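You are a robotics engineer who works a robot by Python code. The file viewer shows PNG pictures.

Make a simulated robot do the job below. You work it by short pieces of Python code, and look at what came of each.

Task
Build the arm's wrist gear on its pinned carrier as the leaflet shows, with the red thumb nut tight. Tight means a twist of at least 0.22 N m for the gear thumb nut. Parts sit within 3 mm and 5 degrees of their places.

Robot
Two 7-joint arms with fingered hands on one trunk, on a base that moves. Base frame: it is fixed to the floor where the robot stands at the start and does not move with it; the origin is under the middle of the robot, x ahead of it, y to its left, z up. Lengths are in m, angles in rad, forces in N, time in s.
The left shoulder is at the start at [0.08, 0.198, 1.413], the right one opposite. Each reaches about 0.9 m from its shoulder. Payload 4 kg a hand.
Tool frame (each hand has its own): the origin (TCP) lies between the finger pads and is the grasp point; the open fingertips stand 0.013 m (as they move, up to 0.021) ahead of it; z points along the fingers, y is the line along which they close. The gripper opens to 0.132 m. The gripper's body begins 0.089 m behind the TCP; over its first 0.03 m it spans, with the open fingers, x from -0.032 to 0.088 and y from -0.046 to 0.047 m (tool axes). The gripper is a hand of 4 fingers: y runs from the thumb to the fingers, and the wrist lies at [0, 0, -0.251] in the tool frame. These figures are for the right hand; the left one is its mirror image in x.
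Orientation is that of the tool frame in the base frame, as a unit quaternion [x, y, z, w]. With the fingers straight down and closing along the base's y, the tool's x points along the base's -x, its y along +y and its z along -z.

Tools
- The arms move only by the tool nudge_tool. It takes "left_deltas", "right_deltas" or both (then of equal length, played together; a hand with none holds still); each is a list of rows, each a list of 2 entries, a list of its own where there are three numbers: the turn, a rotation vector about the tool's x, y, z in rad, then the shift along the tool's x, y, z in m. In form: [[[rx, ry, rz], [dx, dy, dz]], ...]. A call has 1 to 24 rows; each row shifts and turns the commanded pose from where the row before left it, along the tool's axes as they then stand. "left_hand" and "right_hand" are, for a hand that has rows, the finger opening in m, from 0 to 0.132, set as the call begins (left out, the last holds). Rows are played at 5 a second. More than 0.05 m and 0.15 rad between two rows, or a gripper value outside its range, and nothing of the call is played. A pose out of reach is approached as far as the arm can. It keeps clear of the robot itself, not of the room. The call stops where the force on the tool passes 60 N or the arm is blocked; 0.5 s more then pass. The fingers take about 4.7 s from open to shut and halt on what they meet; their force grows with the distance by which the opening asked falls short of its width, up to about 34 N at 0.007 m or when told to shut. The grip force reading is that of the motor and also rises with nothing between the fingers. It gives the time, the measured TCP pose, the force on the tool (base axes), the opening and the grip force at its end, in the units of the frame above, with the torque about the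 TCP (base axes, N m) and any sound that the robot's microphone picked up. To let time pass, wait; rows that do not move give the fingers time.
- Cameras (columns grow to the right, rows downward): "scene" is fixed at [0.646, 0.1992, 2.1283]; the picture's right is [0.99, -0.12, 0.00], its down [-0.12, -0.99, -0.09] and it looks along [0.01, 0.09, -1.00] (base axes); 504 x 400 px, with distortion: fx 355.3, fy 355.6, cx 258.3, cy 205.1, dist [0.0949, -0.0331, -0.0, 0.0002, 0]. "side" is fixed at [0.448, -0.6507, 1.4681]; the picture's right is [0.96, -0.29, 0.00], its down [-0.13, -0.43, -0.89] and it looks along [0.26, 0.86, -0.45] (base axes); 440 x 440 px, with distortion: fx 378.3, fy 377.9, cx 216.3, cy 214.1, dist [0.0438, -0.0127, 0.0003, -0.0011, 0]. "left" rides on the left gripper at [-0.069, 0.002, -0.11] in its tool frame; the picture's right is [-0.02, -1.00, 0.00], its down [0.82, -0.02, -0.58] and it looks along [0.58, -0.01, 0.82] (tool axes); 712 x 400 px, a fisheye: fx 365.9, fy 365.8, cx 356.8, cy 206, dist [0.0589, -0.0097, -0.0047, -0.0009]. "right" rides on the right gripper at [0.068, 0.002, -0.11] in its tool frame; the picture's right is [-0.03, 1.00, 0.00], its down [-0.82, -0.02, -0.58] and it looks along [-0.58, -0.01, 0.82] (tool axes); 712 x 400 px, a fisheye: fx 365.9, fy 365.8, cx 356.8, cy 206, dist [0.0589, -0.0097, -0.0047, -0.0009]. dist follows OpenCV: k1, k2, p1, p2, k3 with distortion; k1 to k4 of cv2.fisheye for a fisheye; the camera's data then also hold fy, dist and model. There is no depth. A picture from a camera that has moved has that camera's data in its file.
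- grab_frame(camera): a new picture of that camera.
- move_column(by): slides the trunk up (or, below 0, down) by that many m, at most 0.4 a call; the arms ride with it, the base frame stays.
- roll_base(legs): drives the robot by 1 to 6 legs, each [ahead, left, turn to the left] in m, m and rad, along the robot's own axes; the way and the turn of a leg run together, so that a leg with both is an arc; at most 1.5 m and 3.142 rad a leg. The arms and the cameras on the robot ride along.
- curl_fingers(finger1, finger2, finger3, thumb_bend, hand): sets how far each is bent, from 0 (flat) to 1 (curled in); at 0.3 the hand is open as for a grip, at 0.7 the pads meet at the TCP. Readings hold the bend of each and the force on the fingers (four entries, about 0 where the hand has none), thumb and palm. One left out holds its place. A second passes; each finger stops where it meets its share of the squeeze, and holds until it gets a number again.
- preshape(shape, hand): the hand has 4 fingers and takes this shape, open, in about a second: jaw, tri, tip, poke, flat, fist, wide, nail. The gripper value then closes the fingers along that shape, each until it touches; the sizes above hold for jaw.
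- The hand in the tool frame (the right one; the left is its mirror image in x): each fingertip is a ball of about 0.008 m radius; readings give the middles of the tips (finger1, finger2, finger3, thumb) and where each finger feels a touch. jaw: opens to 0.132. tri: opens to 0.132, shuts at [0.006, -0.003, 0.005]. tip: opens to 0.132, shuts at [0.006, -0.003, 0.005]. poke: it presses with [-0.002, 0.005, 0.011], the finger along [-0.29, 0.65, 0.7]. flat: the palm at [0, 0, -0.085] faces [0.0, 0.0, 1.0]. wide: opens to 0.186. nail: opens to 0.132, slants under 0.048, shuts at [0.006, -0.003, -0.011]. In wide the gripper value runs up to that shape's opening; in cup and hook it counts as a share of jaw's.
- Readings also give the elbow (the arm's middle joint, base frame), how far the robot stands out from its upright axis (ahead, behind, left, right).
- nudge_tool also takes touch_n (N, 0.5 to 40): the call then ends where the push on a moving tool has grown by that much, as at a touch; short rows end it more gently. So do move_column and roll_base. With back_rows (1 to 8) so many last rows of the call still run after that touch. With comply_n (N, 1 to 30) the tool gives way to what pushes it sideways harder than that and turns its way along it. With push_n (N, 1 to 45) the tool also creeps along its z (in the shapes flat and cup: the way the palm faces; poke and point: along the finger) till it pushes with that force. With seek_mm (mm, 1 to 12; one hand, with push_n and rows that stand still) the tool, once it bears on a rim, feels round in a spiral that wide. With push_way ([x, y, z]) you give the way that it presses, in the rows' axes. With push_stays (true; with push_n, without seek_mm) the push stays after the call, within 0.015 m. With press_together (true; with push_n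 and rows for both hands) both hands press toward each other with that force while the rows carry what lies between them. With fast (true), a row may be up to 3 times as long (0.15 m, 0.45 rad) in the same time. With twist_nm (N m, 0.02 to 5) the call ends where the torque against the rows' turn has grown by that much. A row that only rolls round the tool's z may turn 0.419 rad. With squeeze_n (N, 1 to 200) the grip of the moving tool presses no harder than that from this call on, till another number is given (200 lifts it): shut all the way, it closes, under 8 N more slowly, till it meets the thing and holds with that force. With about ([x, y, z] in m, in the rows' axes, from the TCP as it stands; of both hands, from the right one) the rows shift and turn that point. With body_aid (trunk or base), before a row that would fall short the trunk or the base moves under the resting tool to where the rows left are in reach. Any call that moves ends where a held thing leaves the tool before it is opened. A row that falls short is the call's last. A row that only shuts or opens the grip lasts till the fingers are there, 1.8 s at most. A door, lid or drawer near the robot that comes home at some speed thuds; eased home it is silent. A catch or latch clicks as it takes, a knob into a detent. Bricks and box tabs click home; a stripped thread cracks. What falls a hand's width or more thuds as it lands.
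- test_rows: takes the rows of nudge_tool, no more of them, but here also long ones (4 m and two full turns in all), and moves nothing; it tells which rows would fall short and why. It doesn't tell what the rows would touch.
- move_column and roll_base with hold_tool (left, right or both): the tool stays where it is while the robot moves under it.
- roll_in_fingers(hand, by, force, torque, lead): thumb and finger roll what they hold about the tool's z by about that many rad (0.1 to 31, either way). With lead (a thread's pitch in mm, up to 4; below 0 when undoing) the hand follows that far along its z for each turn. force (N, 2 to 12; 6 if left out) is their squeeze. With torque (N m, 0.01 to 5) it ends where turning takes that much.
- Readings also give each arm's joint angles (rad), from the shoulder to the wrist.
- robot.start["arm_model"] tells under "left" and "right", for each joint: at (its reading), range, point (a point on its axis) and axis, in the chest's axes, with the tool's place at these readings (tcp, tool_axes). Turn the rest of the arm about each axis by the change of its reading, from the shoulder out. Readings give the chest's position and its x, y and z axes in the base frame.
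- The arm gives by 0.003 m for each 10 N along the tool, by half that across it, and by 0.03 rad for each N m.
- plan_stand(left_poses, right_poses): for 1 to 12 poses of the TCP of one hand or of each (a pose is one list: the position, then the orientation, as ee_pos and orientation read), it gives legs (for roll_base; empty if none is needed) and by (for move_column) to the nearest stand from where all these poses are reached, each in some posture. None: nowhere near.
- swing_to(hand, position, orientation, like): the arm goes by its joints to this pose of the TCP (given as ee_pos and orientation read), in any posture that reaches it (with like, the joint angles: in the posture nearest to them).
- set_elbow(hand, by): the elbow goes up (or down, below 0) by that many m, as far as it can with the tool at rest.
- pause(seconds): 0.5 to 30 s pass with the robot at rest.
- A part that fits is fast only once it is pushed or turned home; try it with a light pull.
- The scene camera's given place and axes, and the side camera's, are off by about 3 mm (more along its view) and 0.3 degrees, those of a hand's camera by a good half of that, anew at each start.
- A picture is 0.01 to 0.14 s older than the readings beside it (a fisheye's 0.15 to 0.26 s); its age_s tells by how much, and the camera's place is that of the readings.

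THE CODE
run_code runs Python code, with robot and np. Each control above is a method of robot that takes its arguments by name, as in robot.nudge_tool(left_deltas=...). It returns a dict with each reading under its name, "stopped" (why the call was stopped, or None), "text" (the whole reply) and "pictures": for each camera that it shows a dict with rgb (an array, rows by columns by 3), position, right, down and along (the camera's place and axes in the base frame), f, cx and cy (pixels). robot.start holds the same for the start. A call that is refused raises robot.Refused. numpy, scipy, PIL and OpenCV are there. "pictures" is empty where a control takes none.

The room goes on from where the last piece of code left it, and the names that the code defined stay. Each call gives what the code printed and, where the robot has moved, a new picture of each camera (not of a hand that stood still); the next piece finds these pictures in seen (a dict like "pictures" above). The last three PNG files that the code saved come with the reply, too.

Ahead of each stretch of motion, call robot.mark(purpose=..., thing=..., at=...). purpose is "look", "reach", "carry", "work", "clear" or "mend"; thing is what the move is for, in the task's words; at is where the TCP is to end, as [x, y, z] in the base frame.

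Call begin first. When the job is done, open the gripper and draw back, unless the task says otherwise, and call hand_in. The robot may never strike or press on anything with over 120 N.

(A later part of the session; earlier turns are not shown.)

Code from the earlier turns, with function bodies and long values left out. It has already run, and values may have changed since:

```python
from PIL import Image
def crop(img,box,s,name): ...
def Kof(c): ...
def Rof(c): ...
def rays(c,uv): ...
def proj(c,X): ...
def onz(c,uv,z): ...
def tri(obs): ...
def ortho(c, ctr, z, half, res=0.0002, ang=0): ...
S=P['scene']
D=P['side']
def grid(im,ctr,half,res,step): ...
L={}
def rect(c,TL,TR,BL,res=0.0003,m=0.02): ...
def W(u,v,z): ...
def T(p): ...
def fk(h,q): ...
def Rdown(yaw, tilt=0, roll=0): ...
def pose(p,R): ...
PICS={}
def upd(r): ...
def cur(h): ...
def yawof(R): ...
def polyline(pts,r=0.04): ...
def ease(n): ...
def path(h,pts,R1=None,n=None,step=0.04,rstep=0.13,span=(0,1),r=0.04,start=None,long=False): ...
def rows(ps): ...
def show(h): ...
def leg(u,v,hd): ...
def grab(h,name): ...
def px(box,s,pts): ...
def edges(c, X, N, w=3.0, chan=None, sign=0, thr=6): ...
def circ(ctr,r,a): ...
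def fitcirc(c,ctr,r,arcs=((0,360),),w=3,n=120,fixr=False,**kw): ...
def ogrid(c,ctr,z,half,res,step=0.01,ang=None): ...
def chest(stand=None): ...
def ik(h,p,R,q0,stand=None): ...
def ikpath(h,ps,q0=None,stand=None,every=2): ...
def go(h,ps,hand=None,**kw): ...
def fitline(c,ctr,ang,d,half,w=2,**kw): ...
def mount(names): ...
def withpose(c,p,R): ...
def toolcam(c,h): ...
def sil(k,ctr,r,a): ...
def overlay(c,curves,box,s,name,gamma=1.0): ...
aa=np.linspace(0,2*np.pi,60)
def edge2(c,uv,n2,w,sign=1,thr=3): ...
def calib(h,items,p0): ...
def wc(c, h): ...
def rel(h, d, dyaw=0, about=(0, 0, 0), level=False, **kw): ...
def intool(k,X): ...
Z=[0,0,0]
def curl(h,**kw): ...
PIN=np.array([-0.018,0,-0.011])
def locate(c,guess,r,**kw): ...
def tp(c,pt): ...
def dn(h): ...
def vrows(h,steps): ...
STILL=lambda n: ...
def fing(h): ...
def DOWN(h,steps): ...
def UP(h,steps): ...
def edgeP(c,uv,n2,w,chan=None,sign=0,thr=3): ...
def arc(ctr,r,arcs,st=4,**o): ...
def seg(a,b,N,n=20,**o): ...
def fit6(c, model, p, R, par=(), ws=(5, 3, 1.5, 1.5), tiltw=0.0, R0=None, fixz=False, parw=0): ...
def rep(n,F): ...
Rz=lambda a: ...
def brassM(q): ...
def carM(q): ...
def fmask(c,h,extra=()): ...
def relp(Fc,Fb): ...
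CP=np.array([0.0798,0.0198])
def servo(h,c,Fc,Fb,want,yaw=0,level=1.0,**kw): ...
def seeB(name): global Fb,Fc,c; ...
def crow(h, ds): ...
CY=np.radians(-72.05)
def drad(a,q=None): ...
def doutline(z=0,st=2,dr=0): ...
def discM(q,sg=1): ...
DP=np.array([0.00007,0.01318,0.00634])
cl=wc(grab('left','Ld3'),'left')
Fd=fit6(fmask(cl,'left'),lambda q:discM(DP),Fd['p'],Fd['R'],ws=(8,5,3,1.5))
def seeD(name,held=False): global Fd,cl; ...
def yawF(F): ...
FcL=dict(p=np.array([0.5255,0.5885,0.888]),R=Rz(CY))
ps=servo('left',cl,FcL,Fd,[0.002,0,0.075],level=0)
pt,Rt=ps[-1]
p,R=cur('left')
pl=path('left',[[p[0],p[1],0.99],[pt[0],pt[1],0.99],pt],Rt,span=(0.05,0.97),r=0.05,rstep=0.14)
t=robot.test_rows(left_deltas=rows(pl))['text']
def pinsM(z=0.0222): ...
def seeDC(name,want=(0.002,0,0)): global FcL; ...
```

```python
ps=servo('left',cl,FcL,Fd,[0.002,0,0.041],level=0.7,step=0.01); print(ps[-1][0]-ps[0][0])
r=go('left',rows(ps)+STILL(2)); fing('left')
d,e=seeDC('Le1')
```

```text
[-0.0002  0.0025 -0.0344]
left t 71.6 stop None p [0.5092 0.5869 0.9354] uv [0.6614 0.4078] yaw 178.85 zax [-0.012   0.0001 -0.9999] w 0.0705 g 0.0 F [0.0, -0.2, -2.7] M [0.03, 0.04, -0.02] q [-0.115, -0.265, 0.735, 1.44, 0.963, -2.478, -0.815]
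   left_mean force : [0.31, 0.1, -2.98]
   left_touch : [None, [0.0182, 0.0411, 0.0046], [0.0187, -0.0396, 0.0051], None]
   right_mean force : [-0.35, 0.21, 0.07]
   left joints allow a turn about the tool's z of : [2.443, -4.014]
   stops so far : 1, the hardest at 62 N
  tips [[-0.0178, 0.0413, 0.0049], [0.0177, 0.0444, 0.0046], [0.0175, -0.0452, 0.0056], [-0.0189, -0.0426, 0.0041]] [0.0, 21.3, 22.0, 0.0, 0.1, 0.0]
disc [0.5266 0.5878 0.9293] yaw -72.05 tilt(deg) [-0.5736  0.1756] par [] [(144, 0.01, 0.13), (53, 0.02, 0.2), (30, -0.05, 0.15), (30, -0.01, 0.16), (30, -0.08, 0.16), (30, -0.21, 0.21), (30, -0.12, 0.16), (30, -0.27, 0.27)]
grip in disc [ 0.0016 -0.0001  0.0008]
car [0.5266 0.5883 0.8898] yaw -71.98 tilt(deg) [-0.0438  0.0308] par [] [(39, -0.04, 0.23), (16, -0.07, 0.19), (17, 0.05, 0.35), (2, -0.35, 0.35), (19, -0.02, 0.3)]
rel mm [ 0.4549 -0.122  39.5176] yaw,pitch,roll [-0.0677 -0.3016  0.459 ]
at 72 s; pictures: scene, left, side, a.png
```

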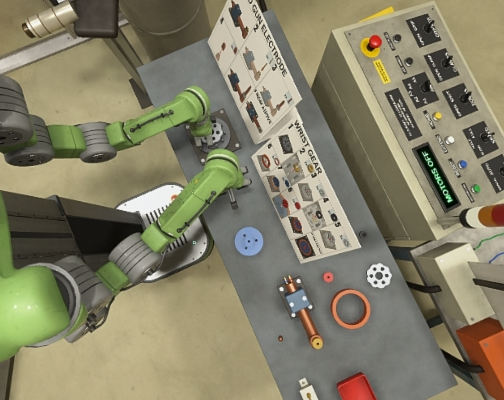

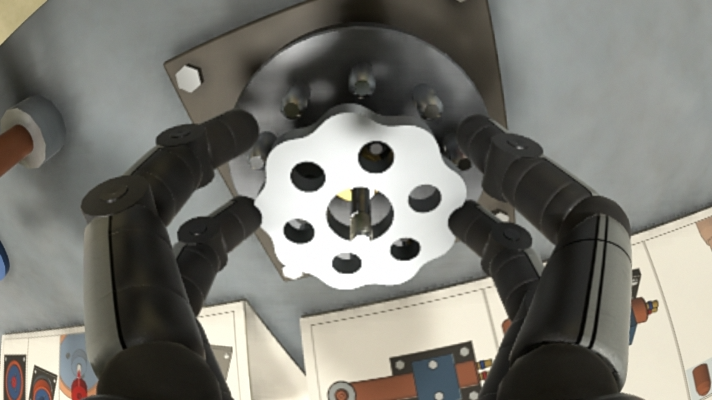

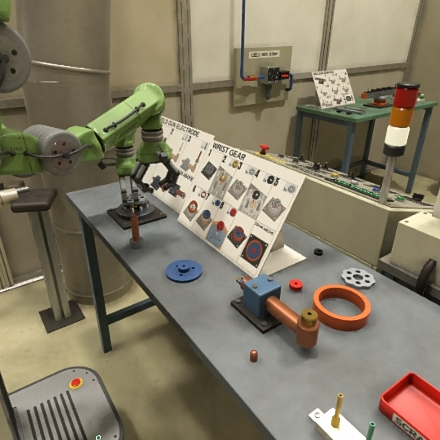

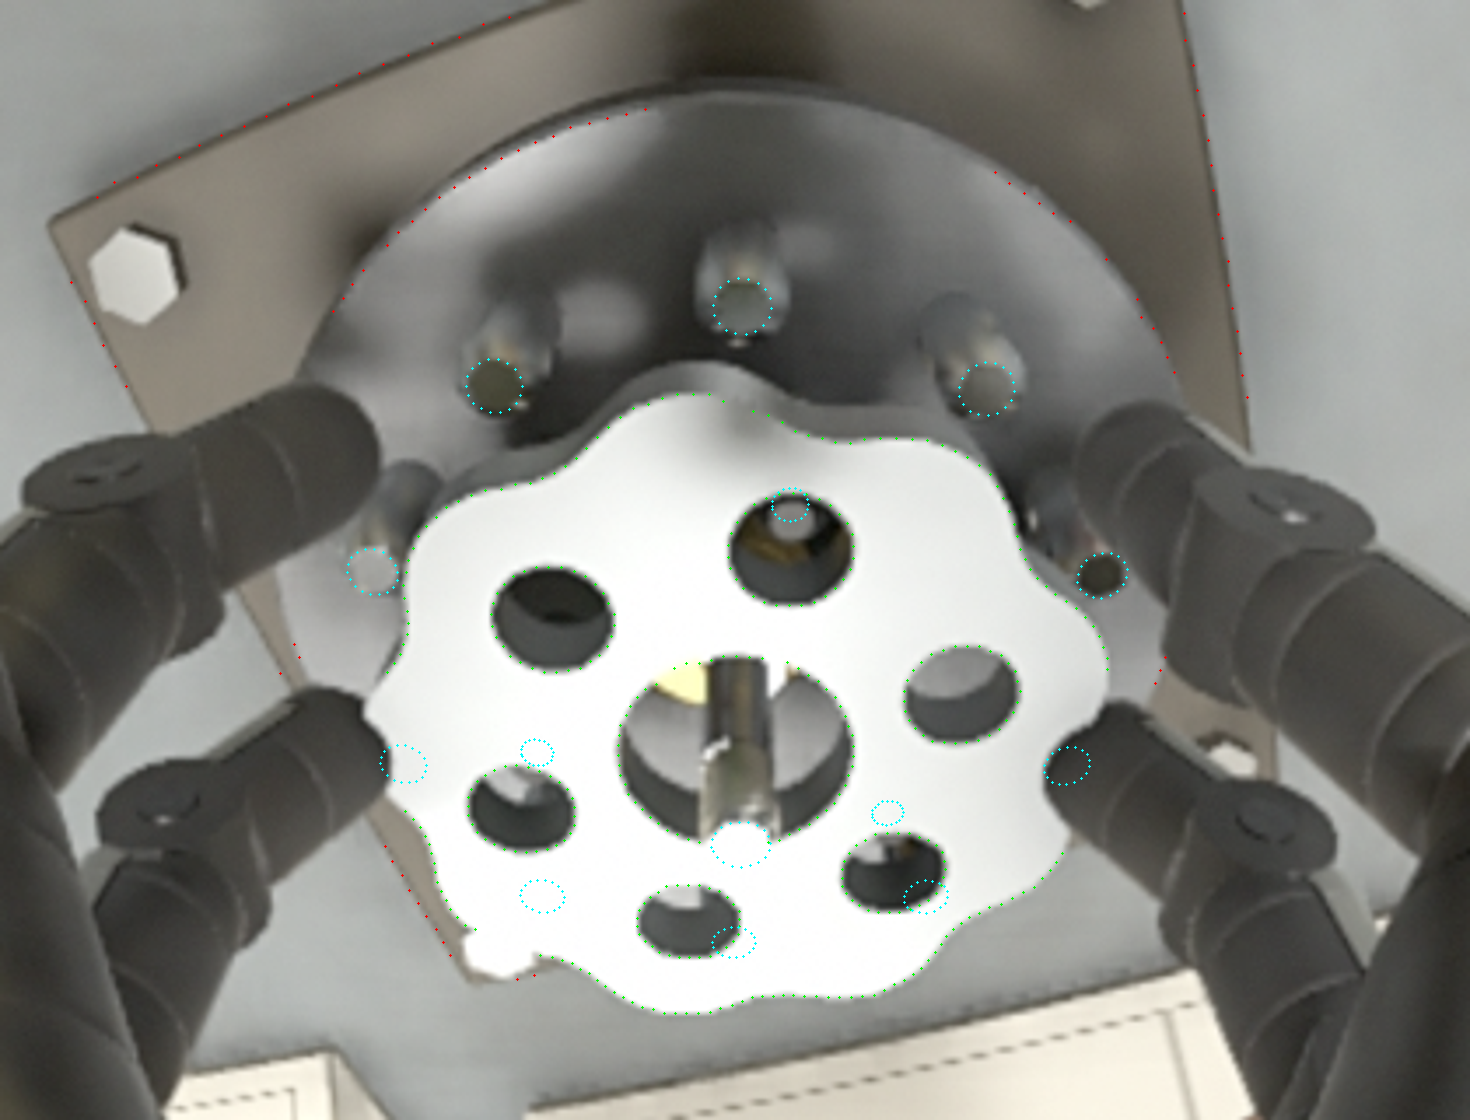

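```python
r=go('left',crow('left',[(1.0,0.1,-0.5),(0.5,0,-1.5),(0,0,-2),(0,0,-1.5),(0,0,0),(0,0,0)]),touch_n=2.5); fing('left')
d,e=seeDC('Le2')
```

```text
left t 73.0 stop None p [0.5097 0.5859 0.9301] uv [0.6616 0.4067] yaw 178.85 zax [-0.012   0.0021 -0.9999] w 0.0705 g 0.0 F [0.0, 0.0, -3.3] M [0.02, 0.04, 0.03] q [-0.12, -0.258, 0.716, 1.438, 0.946, -2.454, -0.827]
   left_mean force : [0.27, 0.42, -3.03]
   left_touch : [None, [0.0176, 0.0407, 0.0045], [0.0193, -0.04, 0.0044], None]
   right_mean force : [-0.46, -0.36, -0.02]
   left joints allow a turn about the tool's z of : [2.269, -4.014]
   stops so far : 1, the hardest at 62 N
  tips [[-0.0178, 0.0413, 0.0049], [0.0177, 0.0444, 0.0046], [0.0175, -0.0452, 0.0056], [-0.0189, -0.0426, 0.0041]] [0.0, 21.4, 21.8, 0.0, 0.0, 0.0]
disc [0.5271 0.5868 0.9241] yaw -72.04 tilt(deg) [-0.6192  0.0541] par [] [(147, 0.02, 0.15), (52, 0.04, 0.2), (30, -0.05, 0.14), (30, -0.08, 0.17), (30, -0.09, 0.15), (30, -0.19, 0.21), (30, -0.12, 0.12), (30, -0.29, 0.29)]
grip in disc [ 0.0016 -0.0001  0.0008]
car [0.5262 0.5892 0.8898] yaw -72.04 tilt(deg) [0.0635 0.0294] par [] [(45, 0.06, 0.32), (17, -0.15, 0.21), (17, -0.03, 0.17), (2, 0.14, 0.14), (19, -0.03, 0.35)]
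rel mm [ 2.6236  0.0133 34.2416] yaw,pitch,roll [-0.0013 -0.234   0.6418]
at 73 s; pictures: scene, left, side, a.png
```

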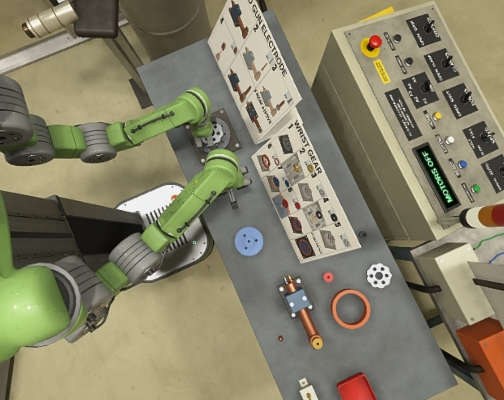

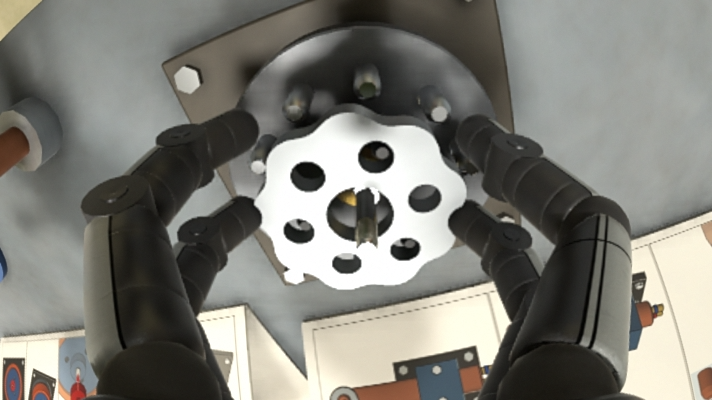

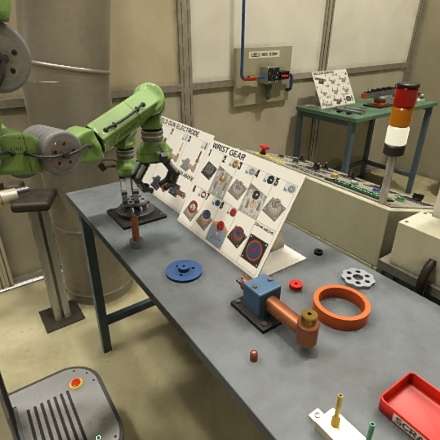

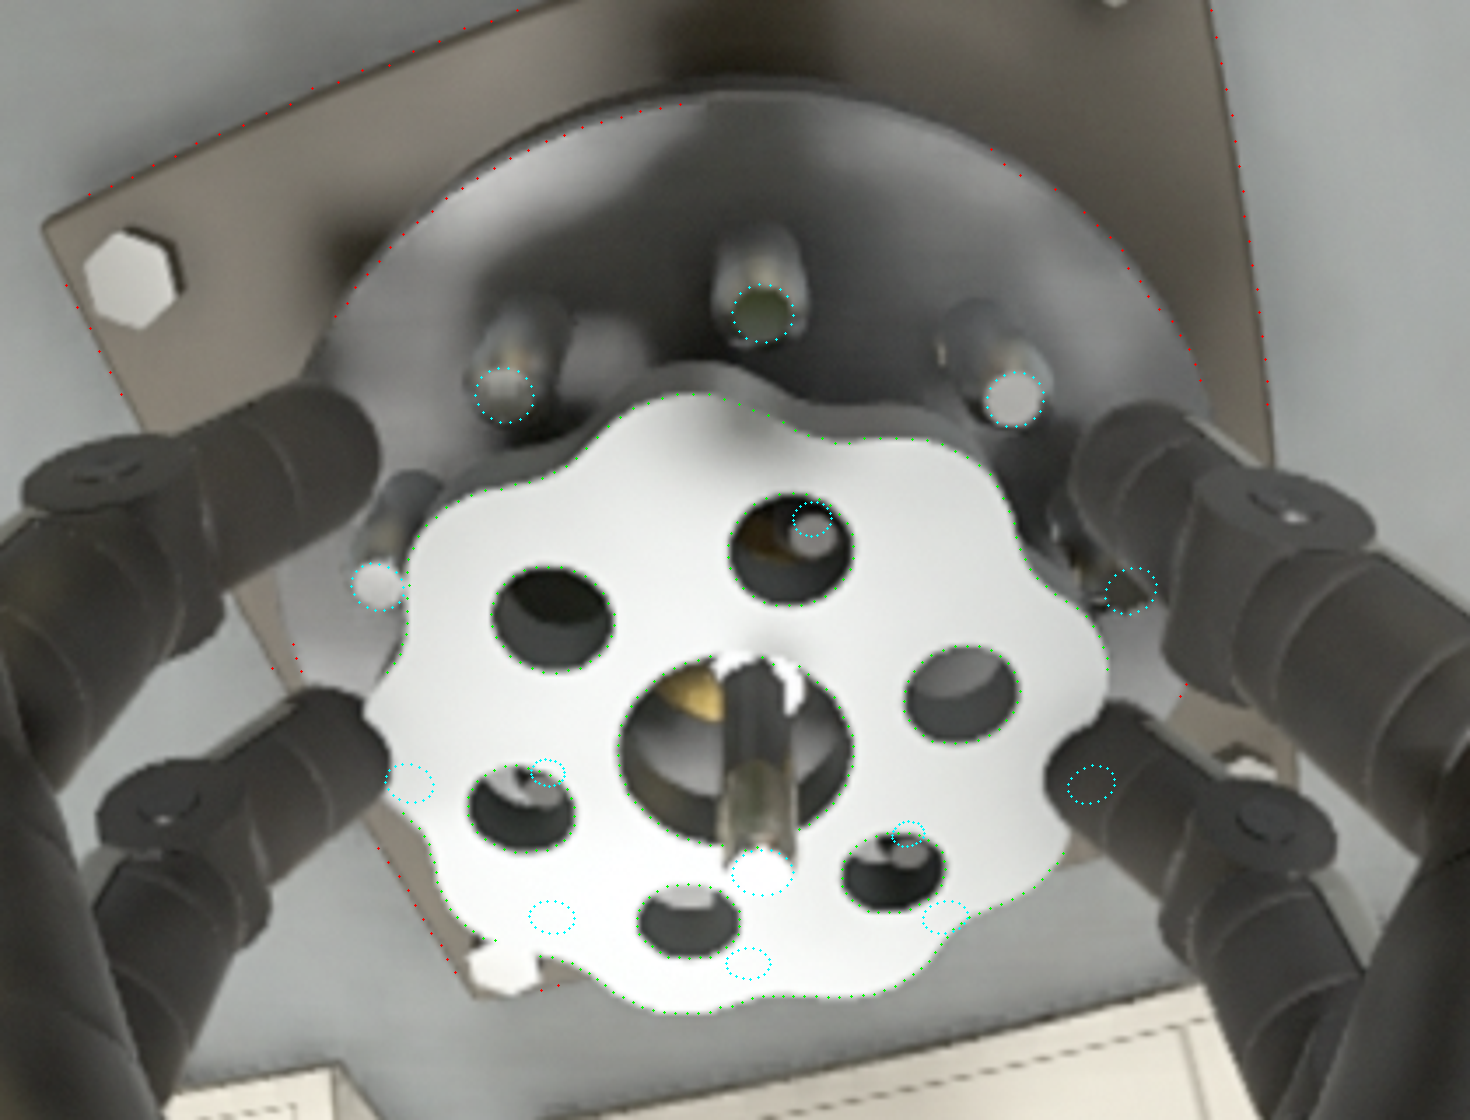

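```python
r=go('left',crow('left',[(-0.6,0,-0.8)]+[(0,0,-1.2)]*7+[(0,0,0),(0,0,0)]),touch_n=2.2); fing('left')
d,e=seeDC('Le3')
```

```text
left t 75.2 stop None p [0.5079 0.586  0.9213] uv [0.6599 0.4073] yaw 178.97 zax [-0.016  -0.0019 -0.9999] w 0.0705 g 0.1 F [-0.1, 0.9, -2.3] M [-0.01, 0.07, -0.01] q [-0.117, -0.248, 0.688, 1.436, 0.922, -2.419, -0.855]
   left_mean force : [0.63, 0.21, -3.29]
   left_touch : [None, [0.0188, 0.0411, 0.0051], [0.0187, -0.0394, 0.0042], None]
   right_mean force : [-0.14, 0.23, -0.14]
   left joints allow a turn about the tool's z of : [2.269, -4.014]
   stops so far : 1, the hardest at 62 N
  tips [[-0.0178, 0.0413, 0.0049], [0.0177, 0.0444, 0.0046], [0.0175, -0.0452, 0.0056], [-0.0189, -0.0426, 0.0041]] [0.0, 21.4, 21.9, 0.0, 0.0, 0.1]
disc [0.5259 0.5871 0.915 ] yaw -71.96 tilt(deg) [-0.5049  0.3341] par [] [(140, 0.0, 0.14), (57, 0.12, 0.2), (30, -0.02, 0.18), (21, 0.15, 0.15), (26, 0.01, 0.12), (30, -0.11, 0.18), (30, -0.16, 0.16), (30, -0.17, 0.17)]
grip in disc [ 0.0016 -0.0001  0.0007]
car [0.5252 0.5894 0.8887] yaw -71.61 tilt(deg) [-0.0993  0.1622] par [] [(64, -0.04, 0.41), (15, -1.38, 1.38), (16, 0.47, 0.47), (10, -0.27, 0.5), (20, 0.37, 0.54)]
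rel mm [ 2.4818 -0.0536 26.2736] yaw,pitch,roll [-0.3499 -0.2911  0.3307]
at 75 s; pictures: scene, left, side, a.png
```

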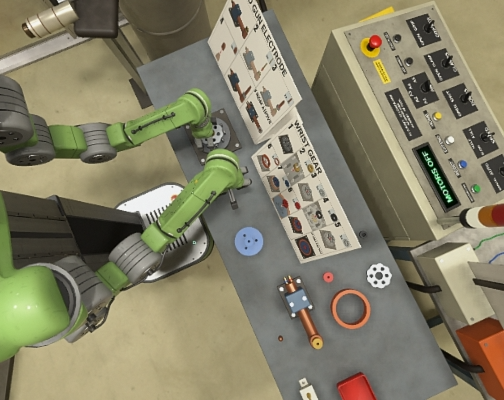

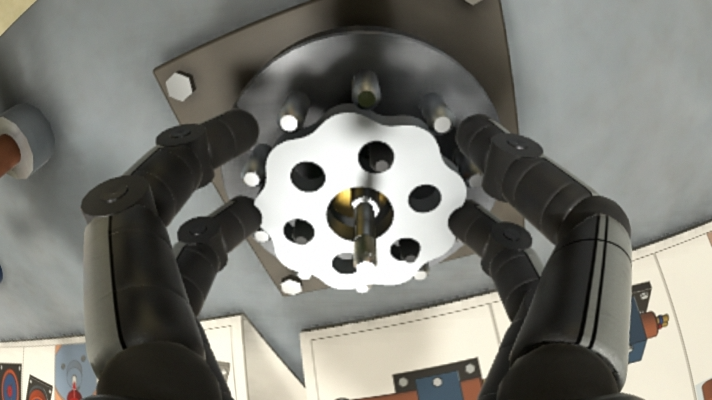

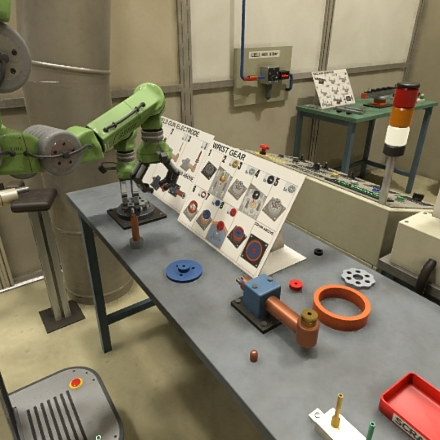

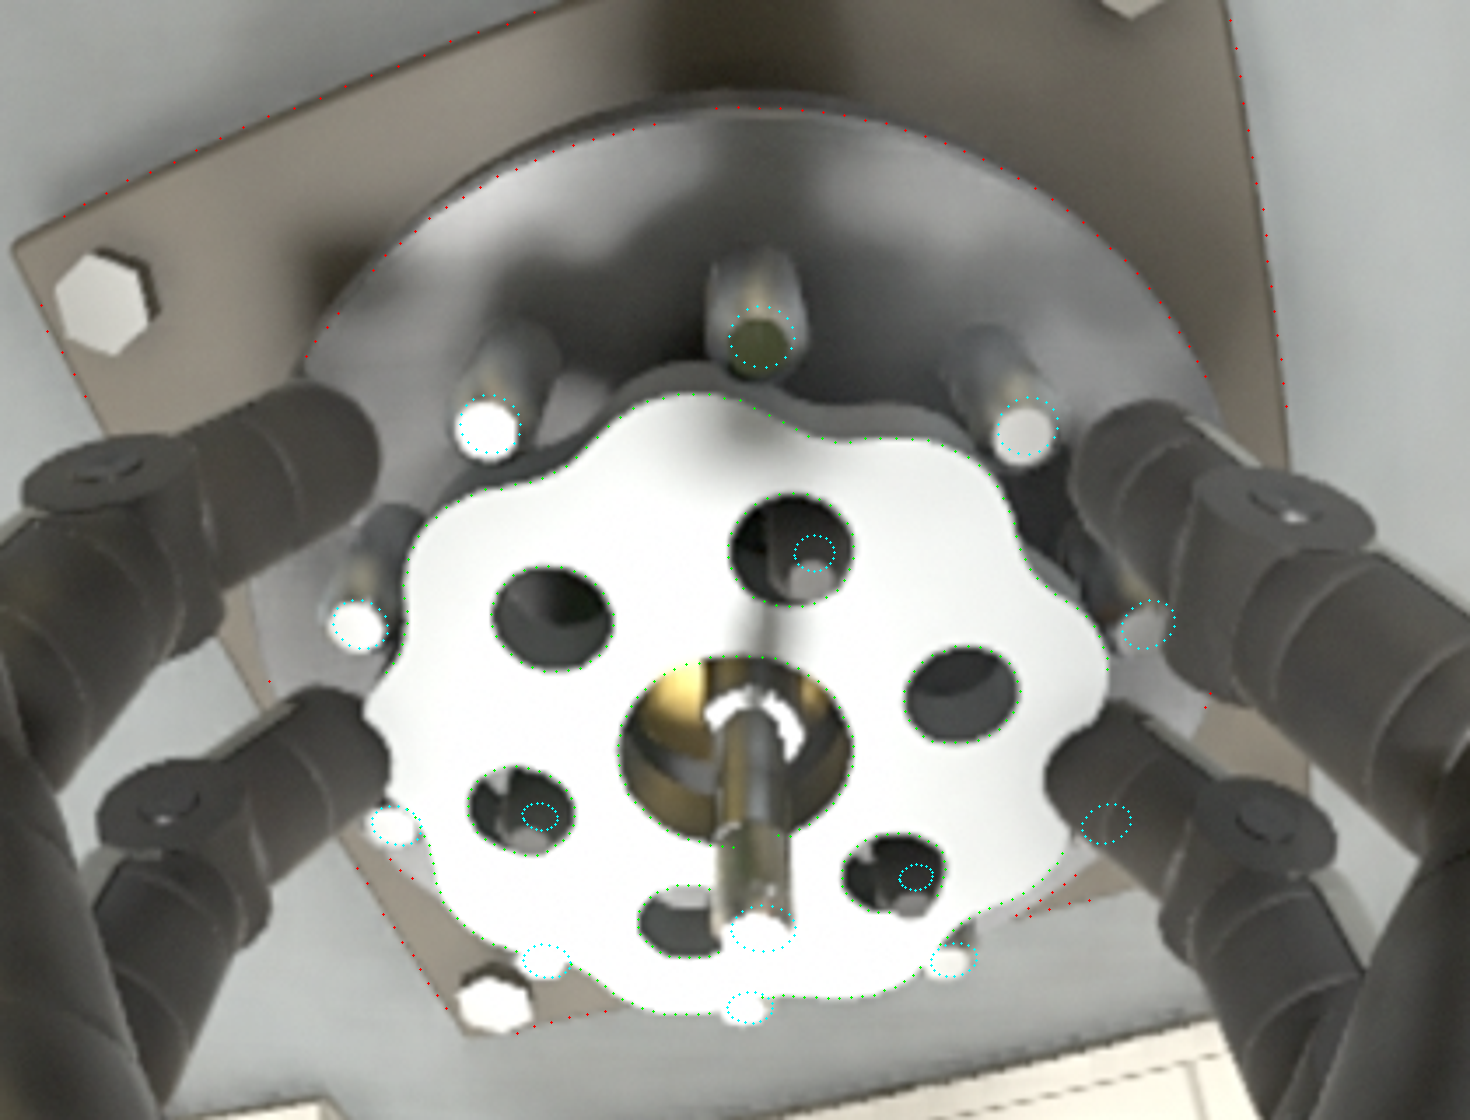

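```python
ex=np.vstack([proj(cl,Fd['p']+Fd['R'].apply(doutline(z)[0])) for z in(0,-0.01)])
FcL=fit6(fmask(cl,'left',[ex]),lambda q:carM(CP),FcL['p']+[0,0,0.001],Rz(CY),ws=(4,4,3,2,1.5),tiltw=100,R0=Rz(0)); rep('car',FcL); d,e=relp(FcL,Fd)
cx,cy=np.clip([2-d[0]*1e3,-d[1]*1e3],-0.4,0.4)
r=go('left',crow('left',[(cx,cy,-0.8)]+[(0,0,-1.0)]*9+[(0,0,0),(0,0,0)]),touch_n=2.2); fing('left')
d,e=seeDC('Le4')
```

```text
car [0.5253 0.5896 0.8888] yaw -71.86 tilt(deg) [-0.3952  0.7364] par [] [(66, -0.01, 0.35), (16, -0.15, 0.2), (16, -0.02, 0.22), (10, 0.31, 1.02), (20, 0.34, 0.51)]
rel mm [ 2.949  -0.116  26.0901] yaw,pitch,roll [-0.1001  0.3482  0.2295]
left t 77.6 stop stopped in row 9 (left hand): the force on the tool changed by as much as was asked; the commanded pose now lies on the row's line, as far along as the tool got p [0.5085 0.5864 0.9143] uv [0.6606 0.4075] yaw 178.85 zax [-0.014  -0.0019 -0.9999] w 0.0621 g 2.1 F [0.2, 2.2, 0.2] M [0.01, 0.01, -0.07] q [-0.115, -0.243, 0.667, 1.436, 0.899, -2.389, -0.88]
   left_touch : [[-0.0186, 0.0303, 0.0056], None, None, [-0.0206, -0.0336, 0.0056]]
   left joints allow a turn about the tool's z of : [2.269, -4.189]
   stops so far : 1, the hardest at 62 N
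   stopped in row 9 (left hand) : the force on the tool changed by as much as was asked; the commanded pose now lies on the row's line, as far along as the tool got
  tips [[-0.0177, 0.0371, 0.005], [0.018, 0.0388, 0.0045], [0.0184, -0.0387, 0.0047], [-0.0176, -0.04, 0.0052]] [0.9, 0.0, 0.1, 0.0, 2.8, 0.0]
disc [0.5264 0.5872 0.9043] yaw -74.09 tilt(deg) [-12.0839   5.663 ] par [] [(80, -0.05, 0.53), (16, 0.46, 1.0), (3, 0.02, 0.02), (5, -0.05, 0.27), (3, -0.01, 0.53), (17, -0.65, 0.72), (23, 0.17, 0.35), (9, -0.58, 0.63)]
grip in disc [0.0022 0.0005 0.0048]
car [0.525  0.5888 0.8893] yaw -71.32 tilt(deg) [-0.0423  0.0415] par [] [(54, -0.03, 0.24), (9, -0.08, 0.08), (16, -0.09, 0.42), (6, 0.85, 0.85), (18, 0.38, 0.46)]
rel mm [ 1.9568  0.7676 15.0511] yaw,pitch,roll [-1.1898 -9.2238  9.7803]
at 78 s; pictures: scene, left, side, a.png
```

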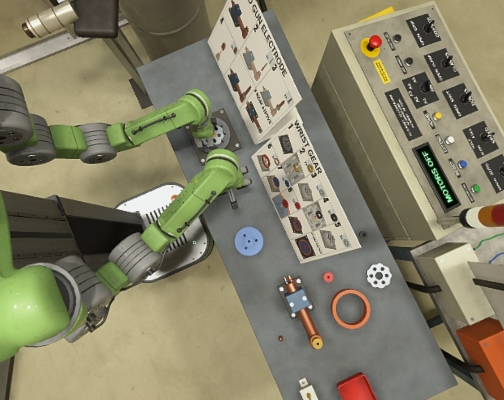

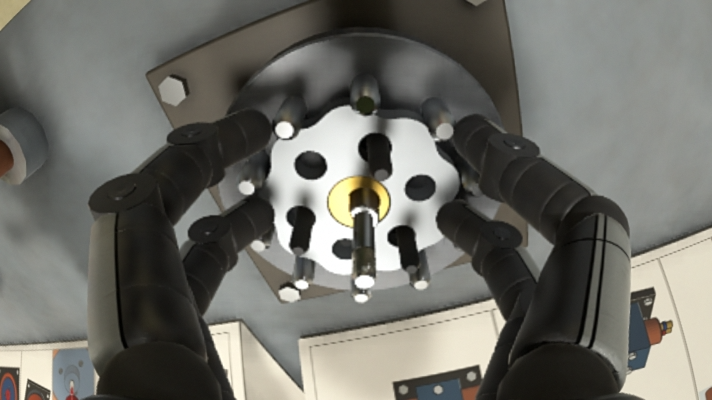

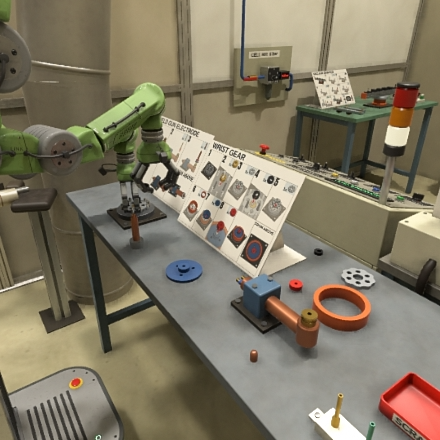

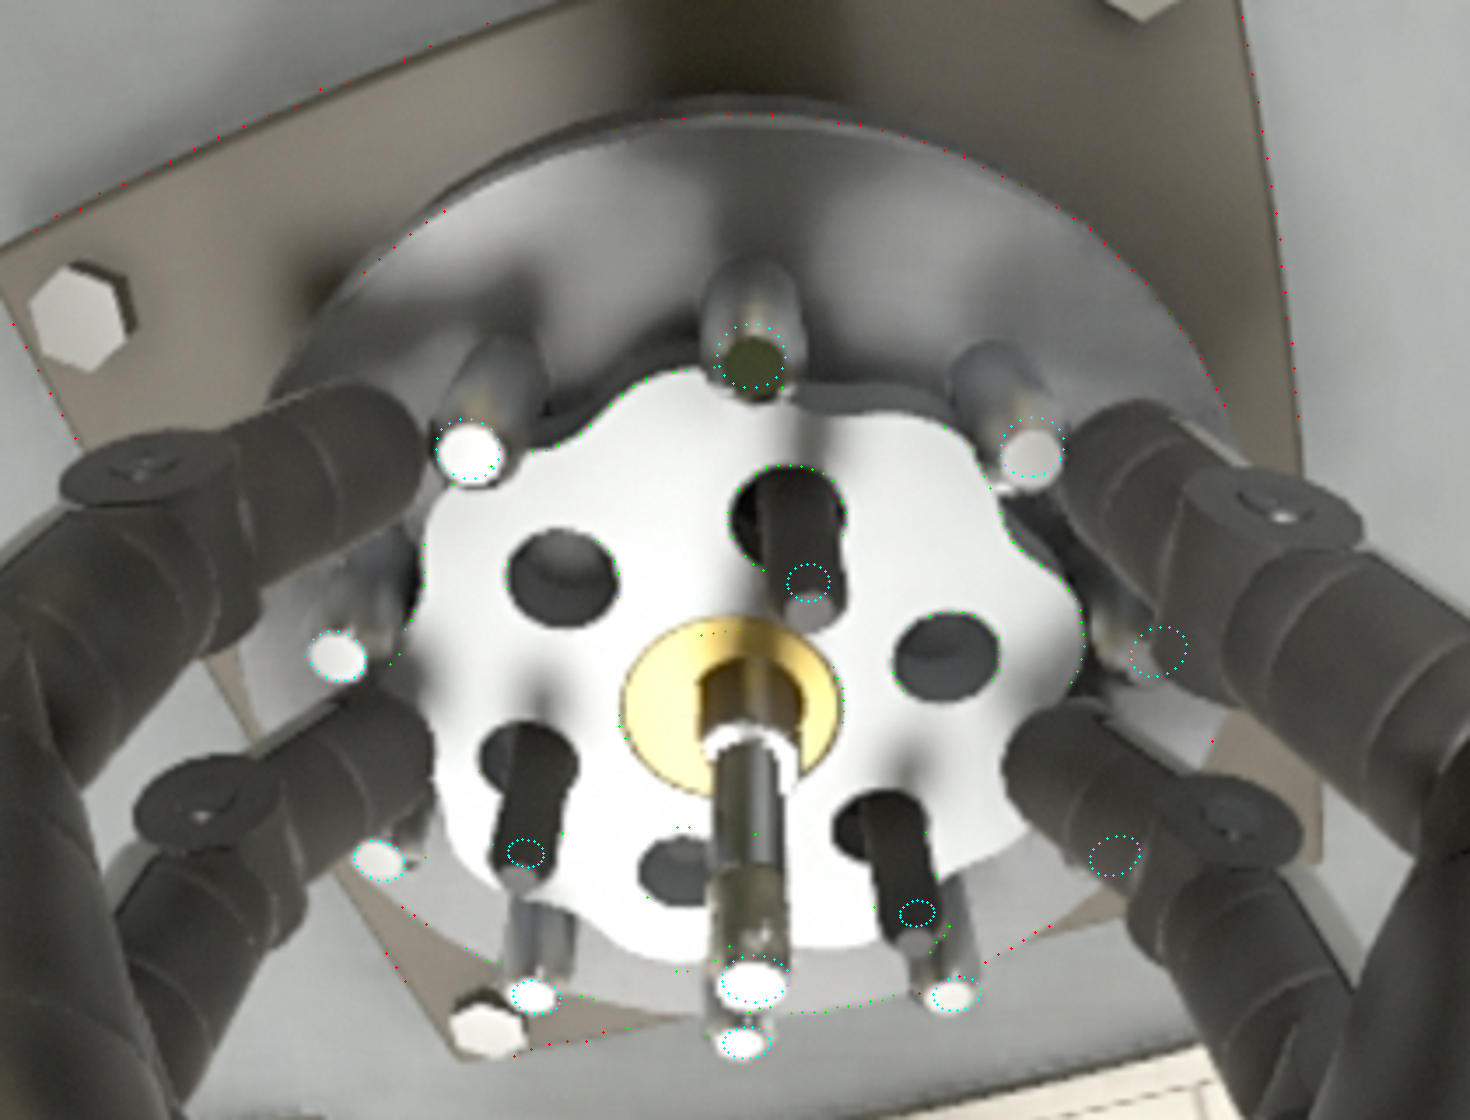

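```python
F=fit6(fmask(cl,'left'),lambda q:discM(DP),FcL['p']+Rz(CY).apply([0.002,0,0.0097]),Rz(CY),ws=(4,3,2,1.5)); rep('disc',F); relp(dict(p=FcL['p'],R=Rz(CY)),F)
robot.mark(purpose='clear',thing='first lobed disc',at=[0.508,0.586,1.03])
r=go('left',STILL(2)+UP('left',[0.003,0.006,0.01,0.015,0.015,0.008])+STILL(1),0.072); fing('left')
cl=wc(grab('left','Le5'),'left'); m=fmask(cl,'left')
FcL=fit6(m,lambda q:carM(CP),FcL['p'],Rz(CY),ws=(7,4,2,1.5),tiltw=100,R0=Rz(0)); rep('car',FcL)
F=fit6(m,lambda q:discM(DP),FcL['p']+Rz(CY).apply([0.002,0,0.0097]),Rz(CY),ws=(3,2,1.5)); rep('disc',F); relp(FcL,F)
overlay(cl,[FcL['e'],F['e']],(200,0,530,300),4,'a.png',1.0)
```

```text
disc [0.5268 0.587  0.8989] yaw -72.87 tilt(deg) [0.2263 0.0219] par [] [(112, 0.04, 0.18), (51, -0.46, 0.46), (24, 0.02, 0.15), (21, 0.06, 0.21), (23, -0.08, 0.15), (30, -0.1, 0.18), (23, -0.17, 0.17), (30, -0.13, 0.18)]
rel mm [2.2664 1.1071 9.654 ] yaw,pitch,roll [-0.8183  0.0489 -0.2221]
left t 80.2 stop None p [0.508  0.585  0.9715] uv [0.6597 0.4063] yaw 178.97 zax [-0.012   0.0001 -0.9999] w 0.0725 g 0.1 F [0.1, -1.2, -0.7] M [0.01, 0.04, -0.01] q [-0.115, -0.326, 0.909, 1.391, 1.086, -2.628, -0.693]
   left joints allow a turn about the tool's z of : [2.443, -4.014]
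   stops so far : 1, the hardest at 62 N
  tips [[-0.0176, 0.0422, 0.0054], [0.0175, 0.0432, 0.0046], [0.0182, -0.0427, 0.0048], [-0.0179, -0.0436, 0.0064]] [0.1, 0.0, 0.0, 0.0, 0.0, 0.0]
car [0.5259 0.5891 0.8921] yaw -72.00 tilt(deg) [0.1258 0.2213] par [] [(138, -0.02, 0.19), (24, -0.03, 0.13), (18, 0.04, 0.2), (21, -0.08, 0.21), (18, 0.15, 0.32)]
disc [0.5268 0.5875 0.9023] yaw -72.87 tilt(deg) [0.2235 0.2614] par [] [(170, -0.0, 0.18), (57, -0.48, 0.5), (24, -0.02, 0.12), (24, 0.24, 0.35), (25, 0.14, 0.22), (30, -0.07, 0.18), (26, 0.11, 0.21), (30, -0.06, 0.15)]
rel mm [ 1.7933  0.2637 10.2531] yaw,pitch,roll [-0.8628 -0.0079 -0.1053]
at 80 s; pictures: scene, left, side, a.png
```

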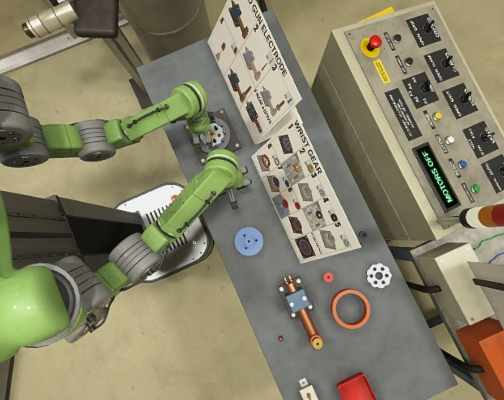

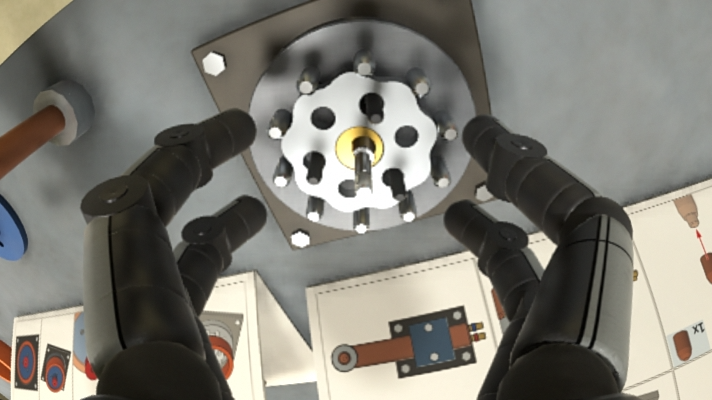

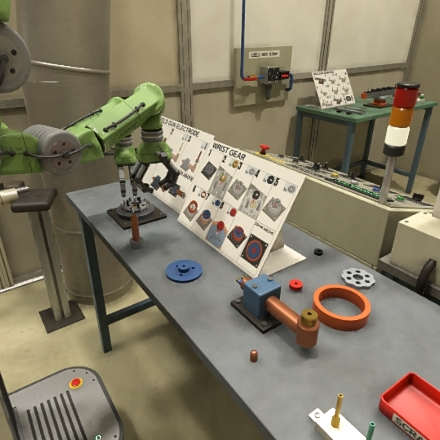

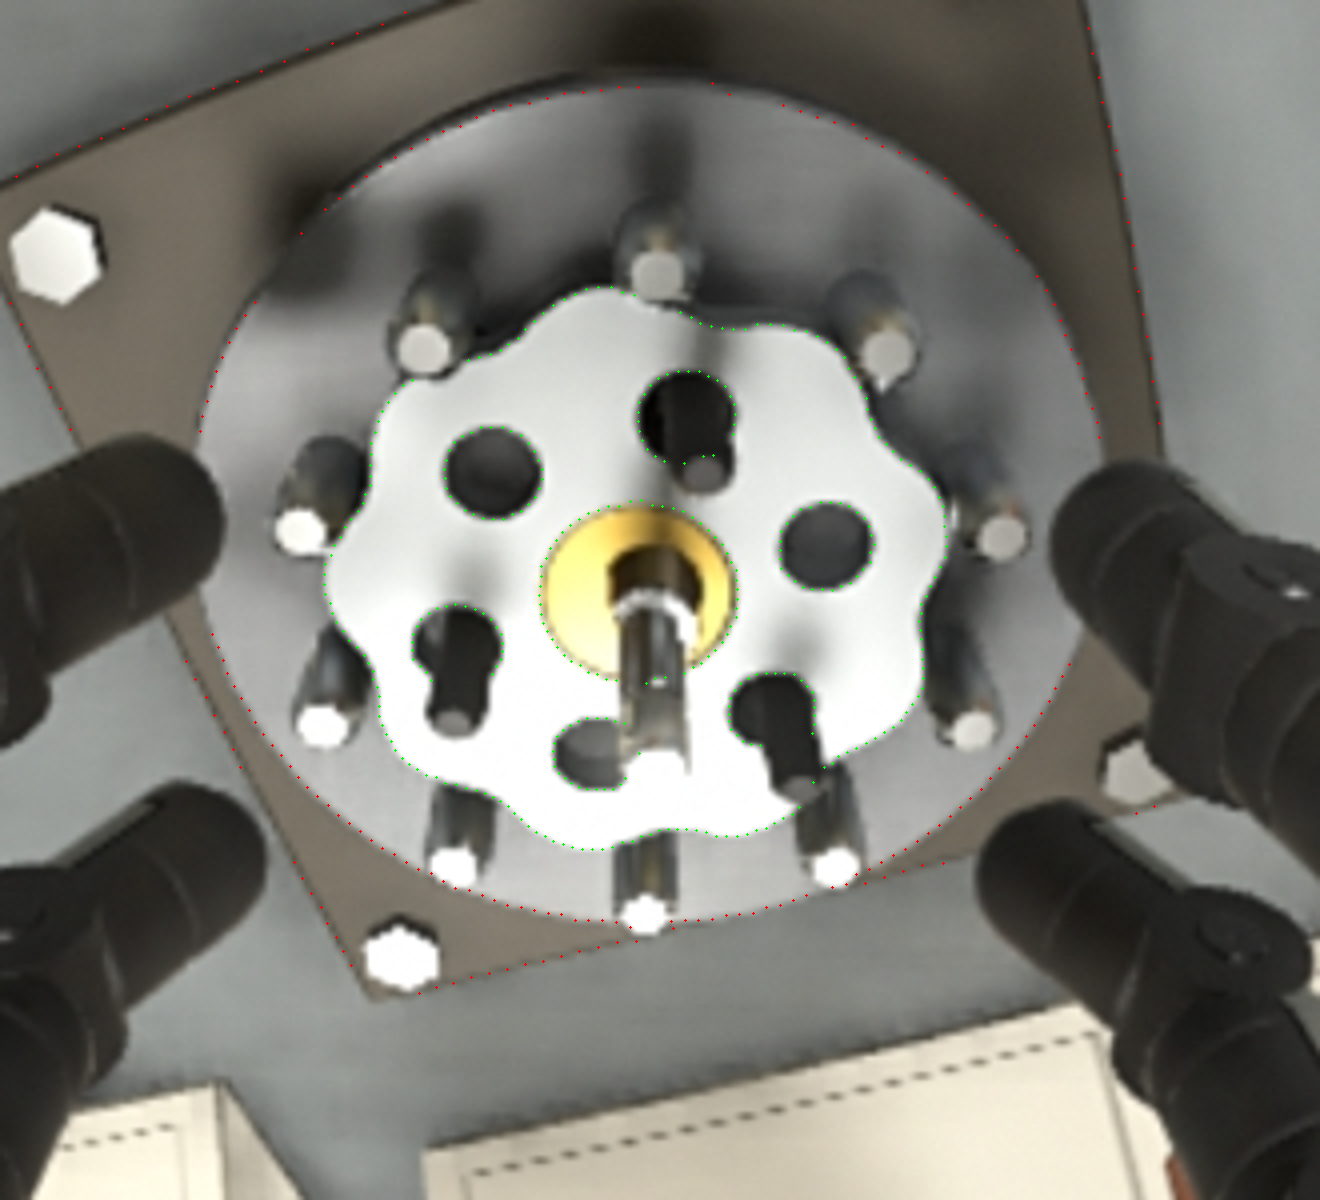

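```python
print('tower white/amber',[ (T(x),e) for x,e in [tri([(S,(492,216)),(D,(399,127)))]]])
print('console corner',[ (T(x),e) for x,e in [tri([(S,(374.5,41.5)),(D,(264,146.5)))]]])
print('console near corner',T(onz(S,[(443,228),(333,31)],0.98)), 'table back',T(onz(S,[(457,384),(272.5,10)],0.867)))
LF=np.array([L['BL']+(L['BR']-L['BL'])*a+(L['TL']-L['BL'])*b for a in np.linspace(0,1,42) for b in np.linspace(0,1,30)])
FIN=np.array([W(0.955-0.09*b-a*(1-b)*0.15,-0.055,0.867+0.19*b) for a in np.linspace(0,1,10) for b in np.linspace(0,1,20)])
OB=np.vstack([LF,FIN])
def segd(a,b,Pn):
    t=np.clip((Pn-a)@(b-a)/((b-a)@(b-a)+1e-12),0,1); return np.linalg.norm(Pn-a-t[:,None]*(b-a),axis=1).min()
def clear(h,pts,p,R,OB=OB):
    s=1 if h=='right' else -1; f=lambda x:p+R.apply(np.array(x)*[s,1,1])
    it=dict(up=(pts[2],pts[3],.065),fore=(pts[4],pts[5],.05),wr=(pts[5],pts[6],.055),hand=(pts[6],f([0,0,-.1]),.05),cam=(f([.07,0,-.115]),f([.075,0,-.125]),.022))
    o={k:segd(a,b,OB)-r for k,(a,b,r) in it.items()}
    o['fing']=min(segd(f([x,y*.075,-.05]),f([x,y*.06,0]),OB)-.011 for x in(-.018,.018) for y in(-1,1))
    return {k:round(float(v),3) for k,v in o.items()}
BK=np.array([1.0088,0.170,0.872]); FN=np.radians(-47)
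q0=np.array(last['right_joint angles'])
for st in[(0.45,-0.30,np.radians(15),1.42),(0.42,-0.33,np.radians(30),1.42),(0.45,-0.33,0,1.42)]:
  for al,tl_ in((180,-16),(240,-16),(240,-22)):
    Rk=Rdown(FN+np.radians(al)+np.pi,np.radians(tl_))
    cp,cm=chest(st); q=np.array([0,0.3,0.5,0.9,2.3,2.2,1.5])
    for dz in(0.12,0.06,0):
        p=BK-Rk.apply(PIN)+[0,0,dz]; q,e,pts=ik('right',p,Rk,q,st)
        if dz!=0.06: print(np.round(st,2),al,tl_,dz,q.round(2),round(e,4),clear('right',pts,p,Rk))
Image.fromarray(np.hstack([np.array(ogrid(k,BK,0.876,0.02,0.00008,0.005,0)) for k in (S,PICS['S1'],D)])).point(lambda v:min(255,int(v*2))).save('a.png')
crop(D['rgb'],(280,60,440,300),5,'b.png')
```

```text
Traceback (most recent call last):
  File "code48", line 2
    print('tower white/amber',[ (T(x),e) for x,e in [tri([(S,(492,216)),(D,(399,127)))]]])
                                                                                     ^
SyntaxError: closing parenthesis ')' does not match opening parenthesis '['
at 80 s; pictures: none, as the robot has not moved
```

```python
x,e=tri([(S,(485,216)),(D,(399,127))]); print('tower',T(x),e)
x,e=tri([(S,(374.5,41.5)),(D,(264,146.5))]); print('estop',T(x),e)
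print('console near corner',T(onz(S,[(443,228),(333,31)],0.98)), 'table back',T(onz(S,[(457,384),(272.5,10)],0.867)))
LF=np.array([L['BL']+(L['BR']-L['BL'])*a+(L['TL']-L['BL'])*b for a in np.linspace(0,1,42) for b in np.linspace(0,1,30)])
FIN=np.array([W(0.955-0.07*b-a*(1-b)*0.15,-0.055,0.867+0.19*b) for a in np.linspace(0,1,10) for b in np.linspace(0,1,20)])
OB=np.vstack([LF,FIN])
def segd(a,b,Pn):
    t=np.clip((Pn-a)@(b-a)/((b-a)@(b-a)+1e-12),0,1); return np.linalg.norm(Pn-a-t[:,None]*(b-a),axis=1).min()
def clear(h,pts,p,R,OB=OB):
    s=1 if h=='right' else -1; f=lambda x:p+R.apply(np.array(x)*[s,1,1])
    it=dict(up=(pts[2],pts[3],.065),fore=(pts[4],pts[5],.05),wr=(pts[5],pts[6],.055),hand=(pts[6],f([0,0,-.1]),.05),cam=(f([.07,0,-.115]),f([.075,0,-.125]),.022))
    o={k:segd(a,b,OB)-r for k,(a,b,r) in it.items()}
    o['fing']=min(segd(f([x,y*.075,-.05]),f([x,y*.06,0]),OB)-.011 for x in(-.018,.018) for y in(-1,1))
    return {k:round(float(v),3) for k,v in o.items()}
BK=np.array([1.0088,0.170,0.872]); FN=np.radians(-47)
for st in[(0.45,-0.30,np.radians(15),1.42),(0.42,-0.33,np.radians(30),1.42),(0.45,-0.33,0,1.42)]:
  for al,tl_ in((180,-16),(240,-16),(240,-22)):
    Rk=Rdown(FN+np.radians(al)+np.pi,np.radians(tl_))
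    q=np.array([0,0.3,0.5,0.9,2.3,2.2,1.5])
    for dz in(0.12,0.06,0):
        p=BK-Rk.apply(PIN)+[0,0,dz]; q,e,pts=ik('right',p,Rk,q,st)
        if dz!=0.06: print(np.round(st,2),al,tl_,dz,q.round(2),round(e,4),clear('right',pts,p,Rk))
Image.fromarray(np.hstack([np.array(ogrid(k,BK,0.876,0.02,0.00008,0.005,0)) for k in (S,PICS['S1'],D)])).point(lambda v:min(255,int(v*2))).save('a.png')
crop(D['rgb'],(280,60,440,300),5,'b.png')
```

```text
tower [ 1.2134 -0.1845  1.2192] [array([0.6, 0.2]), array([-0.5,  0.2])]
estop [1.2759 0.4184 1.0107] [array([-0.4, -0. ]), array([ 0.3, -0.1])]
console near corner [[ 1.2207 -0.2126  0.98  ]
 [ 1.1856  0.5198  0.98  ]] table back [[ 1.0743 -0.7013  0.867 ]
 [ 1.0681  0.7352  0.867 ]]
[ 0.45 -0.3   0.26  1.42] 180 -16 0.12 [-0.3   0.51  0.37  0.91  2.65  2.19  2.54] 0.0 {'up': 0.193, 'fore': 0.071, 'wr': 0.053, 'hand': 0.049, 'cam': 0.043, 'fing': 0.046}
[ 0.45 -0.3   0.26  1.42] 180 -16 0 [-0.31  0.76 -0.21  0.92  2.86  1.75  2.7 ] 0.0079 {'up': 0.186, 'fore': 0.04, 'wr': 0.059, 'hand': 0.079, 'cam': 0.062, 'fing': 0.066}
[ 0.45 -0.3   0.26  1.42] 240 -16 0.12 [-0.33  0.75  0.31  0.56  2.46  2.33  1.41] 0.0 {'up': 0.172, 'fore': 0.068, 'wr': 0.067, 'hand': 0.057, 'cam': 0.01, 'fing': 0.059}
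[ 0.45 -0.3   0.26  1.42] 240 -16 0 [-0.33  1.08 -0.21  0.33  2.81  1.67  1.69] 0.0129 {'up': 0.162, 'fore': 0.029, 'wr': 0.071, 'hand': 0.077, 'cam': 0.068, 'fing': 0.023}
[ 0.45 -0.3   0.26  1.42] 240 -22 0.12 [-0.31  0.96  0.12  0.44  2.54  2.29  1.4 ] 0.0001 {'up': 0.172, 'fore': 0.081, 'wr': 0.083, 'hand': 0.067, 'cam': 0.024, 'fing': 0.061}
[ 0.45 -0.3   0.26  1.42] 240 -22 0 [-0.31  1.08 -0.21  0.33  2.83  1.75  1.63] 0.0284 {'up': 0.165, 'fore': 0.041, 'wr': 0.078, 'hand': 0.084, 'cam': 0.078, 'fing': 0.024}
[ 0.42 -0.33  0.52  1.42] 180 -16 0.12 [-0.03  0.45  0.41  0.97  2.63  2.24  2.52] 0.0 {'up': 0.189, 'fore': 0.069, 'wr': 0.053, 'hand': 0.049, 'cam': 0.043, 'fing': 0.046}
[ 0.42 -0.33  0.52  1.42] 180 -16 0 [-0.03  0.71 -0.19  0.98  2.86  1.78  2.68] 0.0018 {'up': 0.181, 'fore': 0.043, 'wr': 0.064, 'hand': 0.079, 'cam': 0.062, 'fing': 0.066}
[ 0.42 -0.33  0.52  1.42] 240 -16 0.12 [-0.07  0.65  0.41  0.61  2.41  2.41  1.36] 0.0 {'up': 0.166, 'fore': 0.064, 'wr': 0.067, 'hand': 0.057, 'cam': 0.01, 'fing': 0.059}
[ 0.42 -0.33  0.52  1.42] 240 -16 0 [-0.07  1.06 -0.2   0.33  2.8   1.69  1.68] 0.004 {'up': 0.152, 'fore': 0.029, 'wr': 0.08, 'hand': 0.077, 'cam': 0.068, 'fing': 0.023}
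[ 0.42 -0.33  0.52  1.42] 240 -22 0.12 [-0.04  0.81  0.27  0.5   2.47  2.4   1.34] 0.0 {'up': 0.163, 'fore': 0.075, 'wr': 0.083, 'hand': 0.067, 'cam': 0.024, 'fing': 0.061}
[ 0.42 -0.33  0.52  1.42] 240 -22 0 [-0.04  1.07 -0.21  0.33  2.82  1.76  1.62] 0.0195 {'up': 0.155, 'fore': 0.041, 'wr': 0.087, 'hand': 0.084, 'cam': 0.078, 'fing': 0.024}
[ 0.45 -0.33  0.    1.42] 180 -16 0.12 [-0.6   1.09 -0.12  0.54  2.86  1.79  2.72] 0.0005 {'up': 0.228, 'fore': 0.087, 'wr': 0.053, 'hand': 0.048, 'cam': 0.043, 'fing': 0.046}
[ 0.45 -0.33  0.    1.42] 180 -16 0 [-0.64  0.94 -0.21  0.67  2.86  1.57  2.83] 0.0498 {'up': 0.23, 'fore': 0.025, 'wr': 0.022, 'hand': 0.042, 'cam': 0.062, 'fing': 0.066}
[ 0.45 -0.33  0.    1.42] 240 -16 0.12 [-0.63  1.28 -0.21  0.33  2.72  1.89  1.66] 0.0296 {'up': 0.238, 'fore': 0.091, 'wr': 0.046, 'hand': 0.044, 'cam': 0.01, 'fing': 0.059}
[ 0.45 -0.33  0.    1.42] 240 -16 0 [-0.63  1.11 -0.21  0.33  2.86  1.57  1.77] 0.0635 {'up': 0.224, 'fore': 0.03, 'wr': 0.029, 'hand': 0.045, 'cam': 0.068, 'fing': 0.023}
[ 0.45 -0.33  0.    1.42] 240 -22 0.12 [-0.6   1.28 -0.21  0.33  2.74  1.96  1.6 ] 0.0448 {'up': 0.24, 'fore': 0.099, 'wr': 0.051, 'hand': 0.051, 'cam': 0.024, 'fing': 0.061}
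[ 0.45 -0.33  0.    1.42] 240 -22 0 [-0.61  1.11 -0.21  0.35  2.86  1.67  1.71] 0.0784 {'up': 0.226, 'fore': 0.042, 'wr': 0.038, 'hand': 0.049, 'cam': 0.078, 'fing': 0.024}
at 80 s; pictures: a.png, b.png
```

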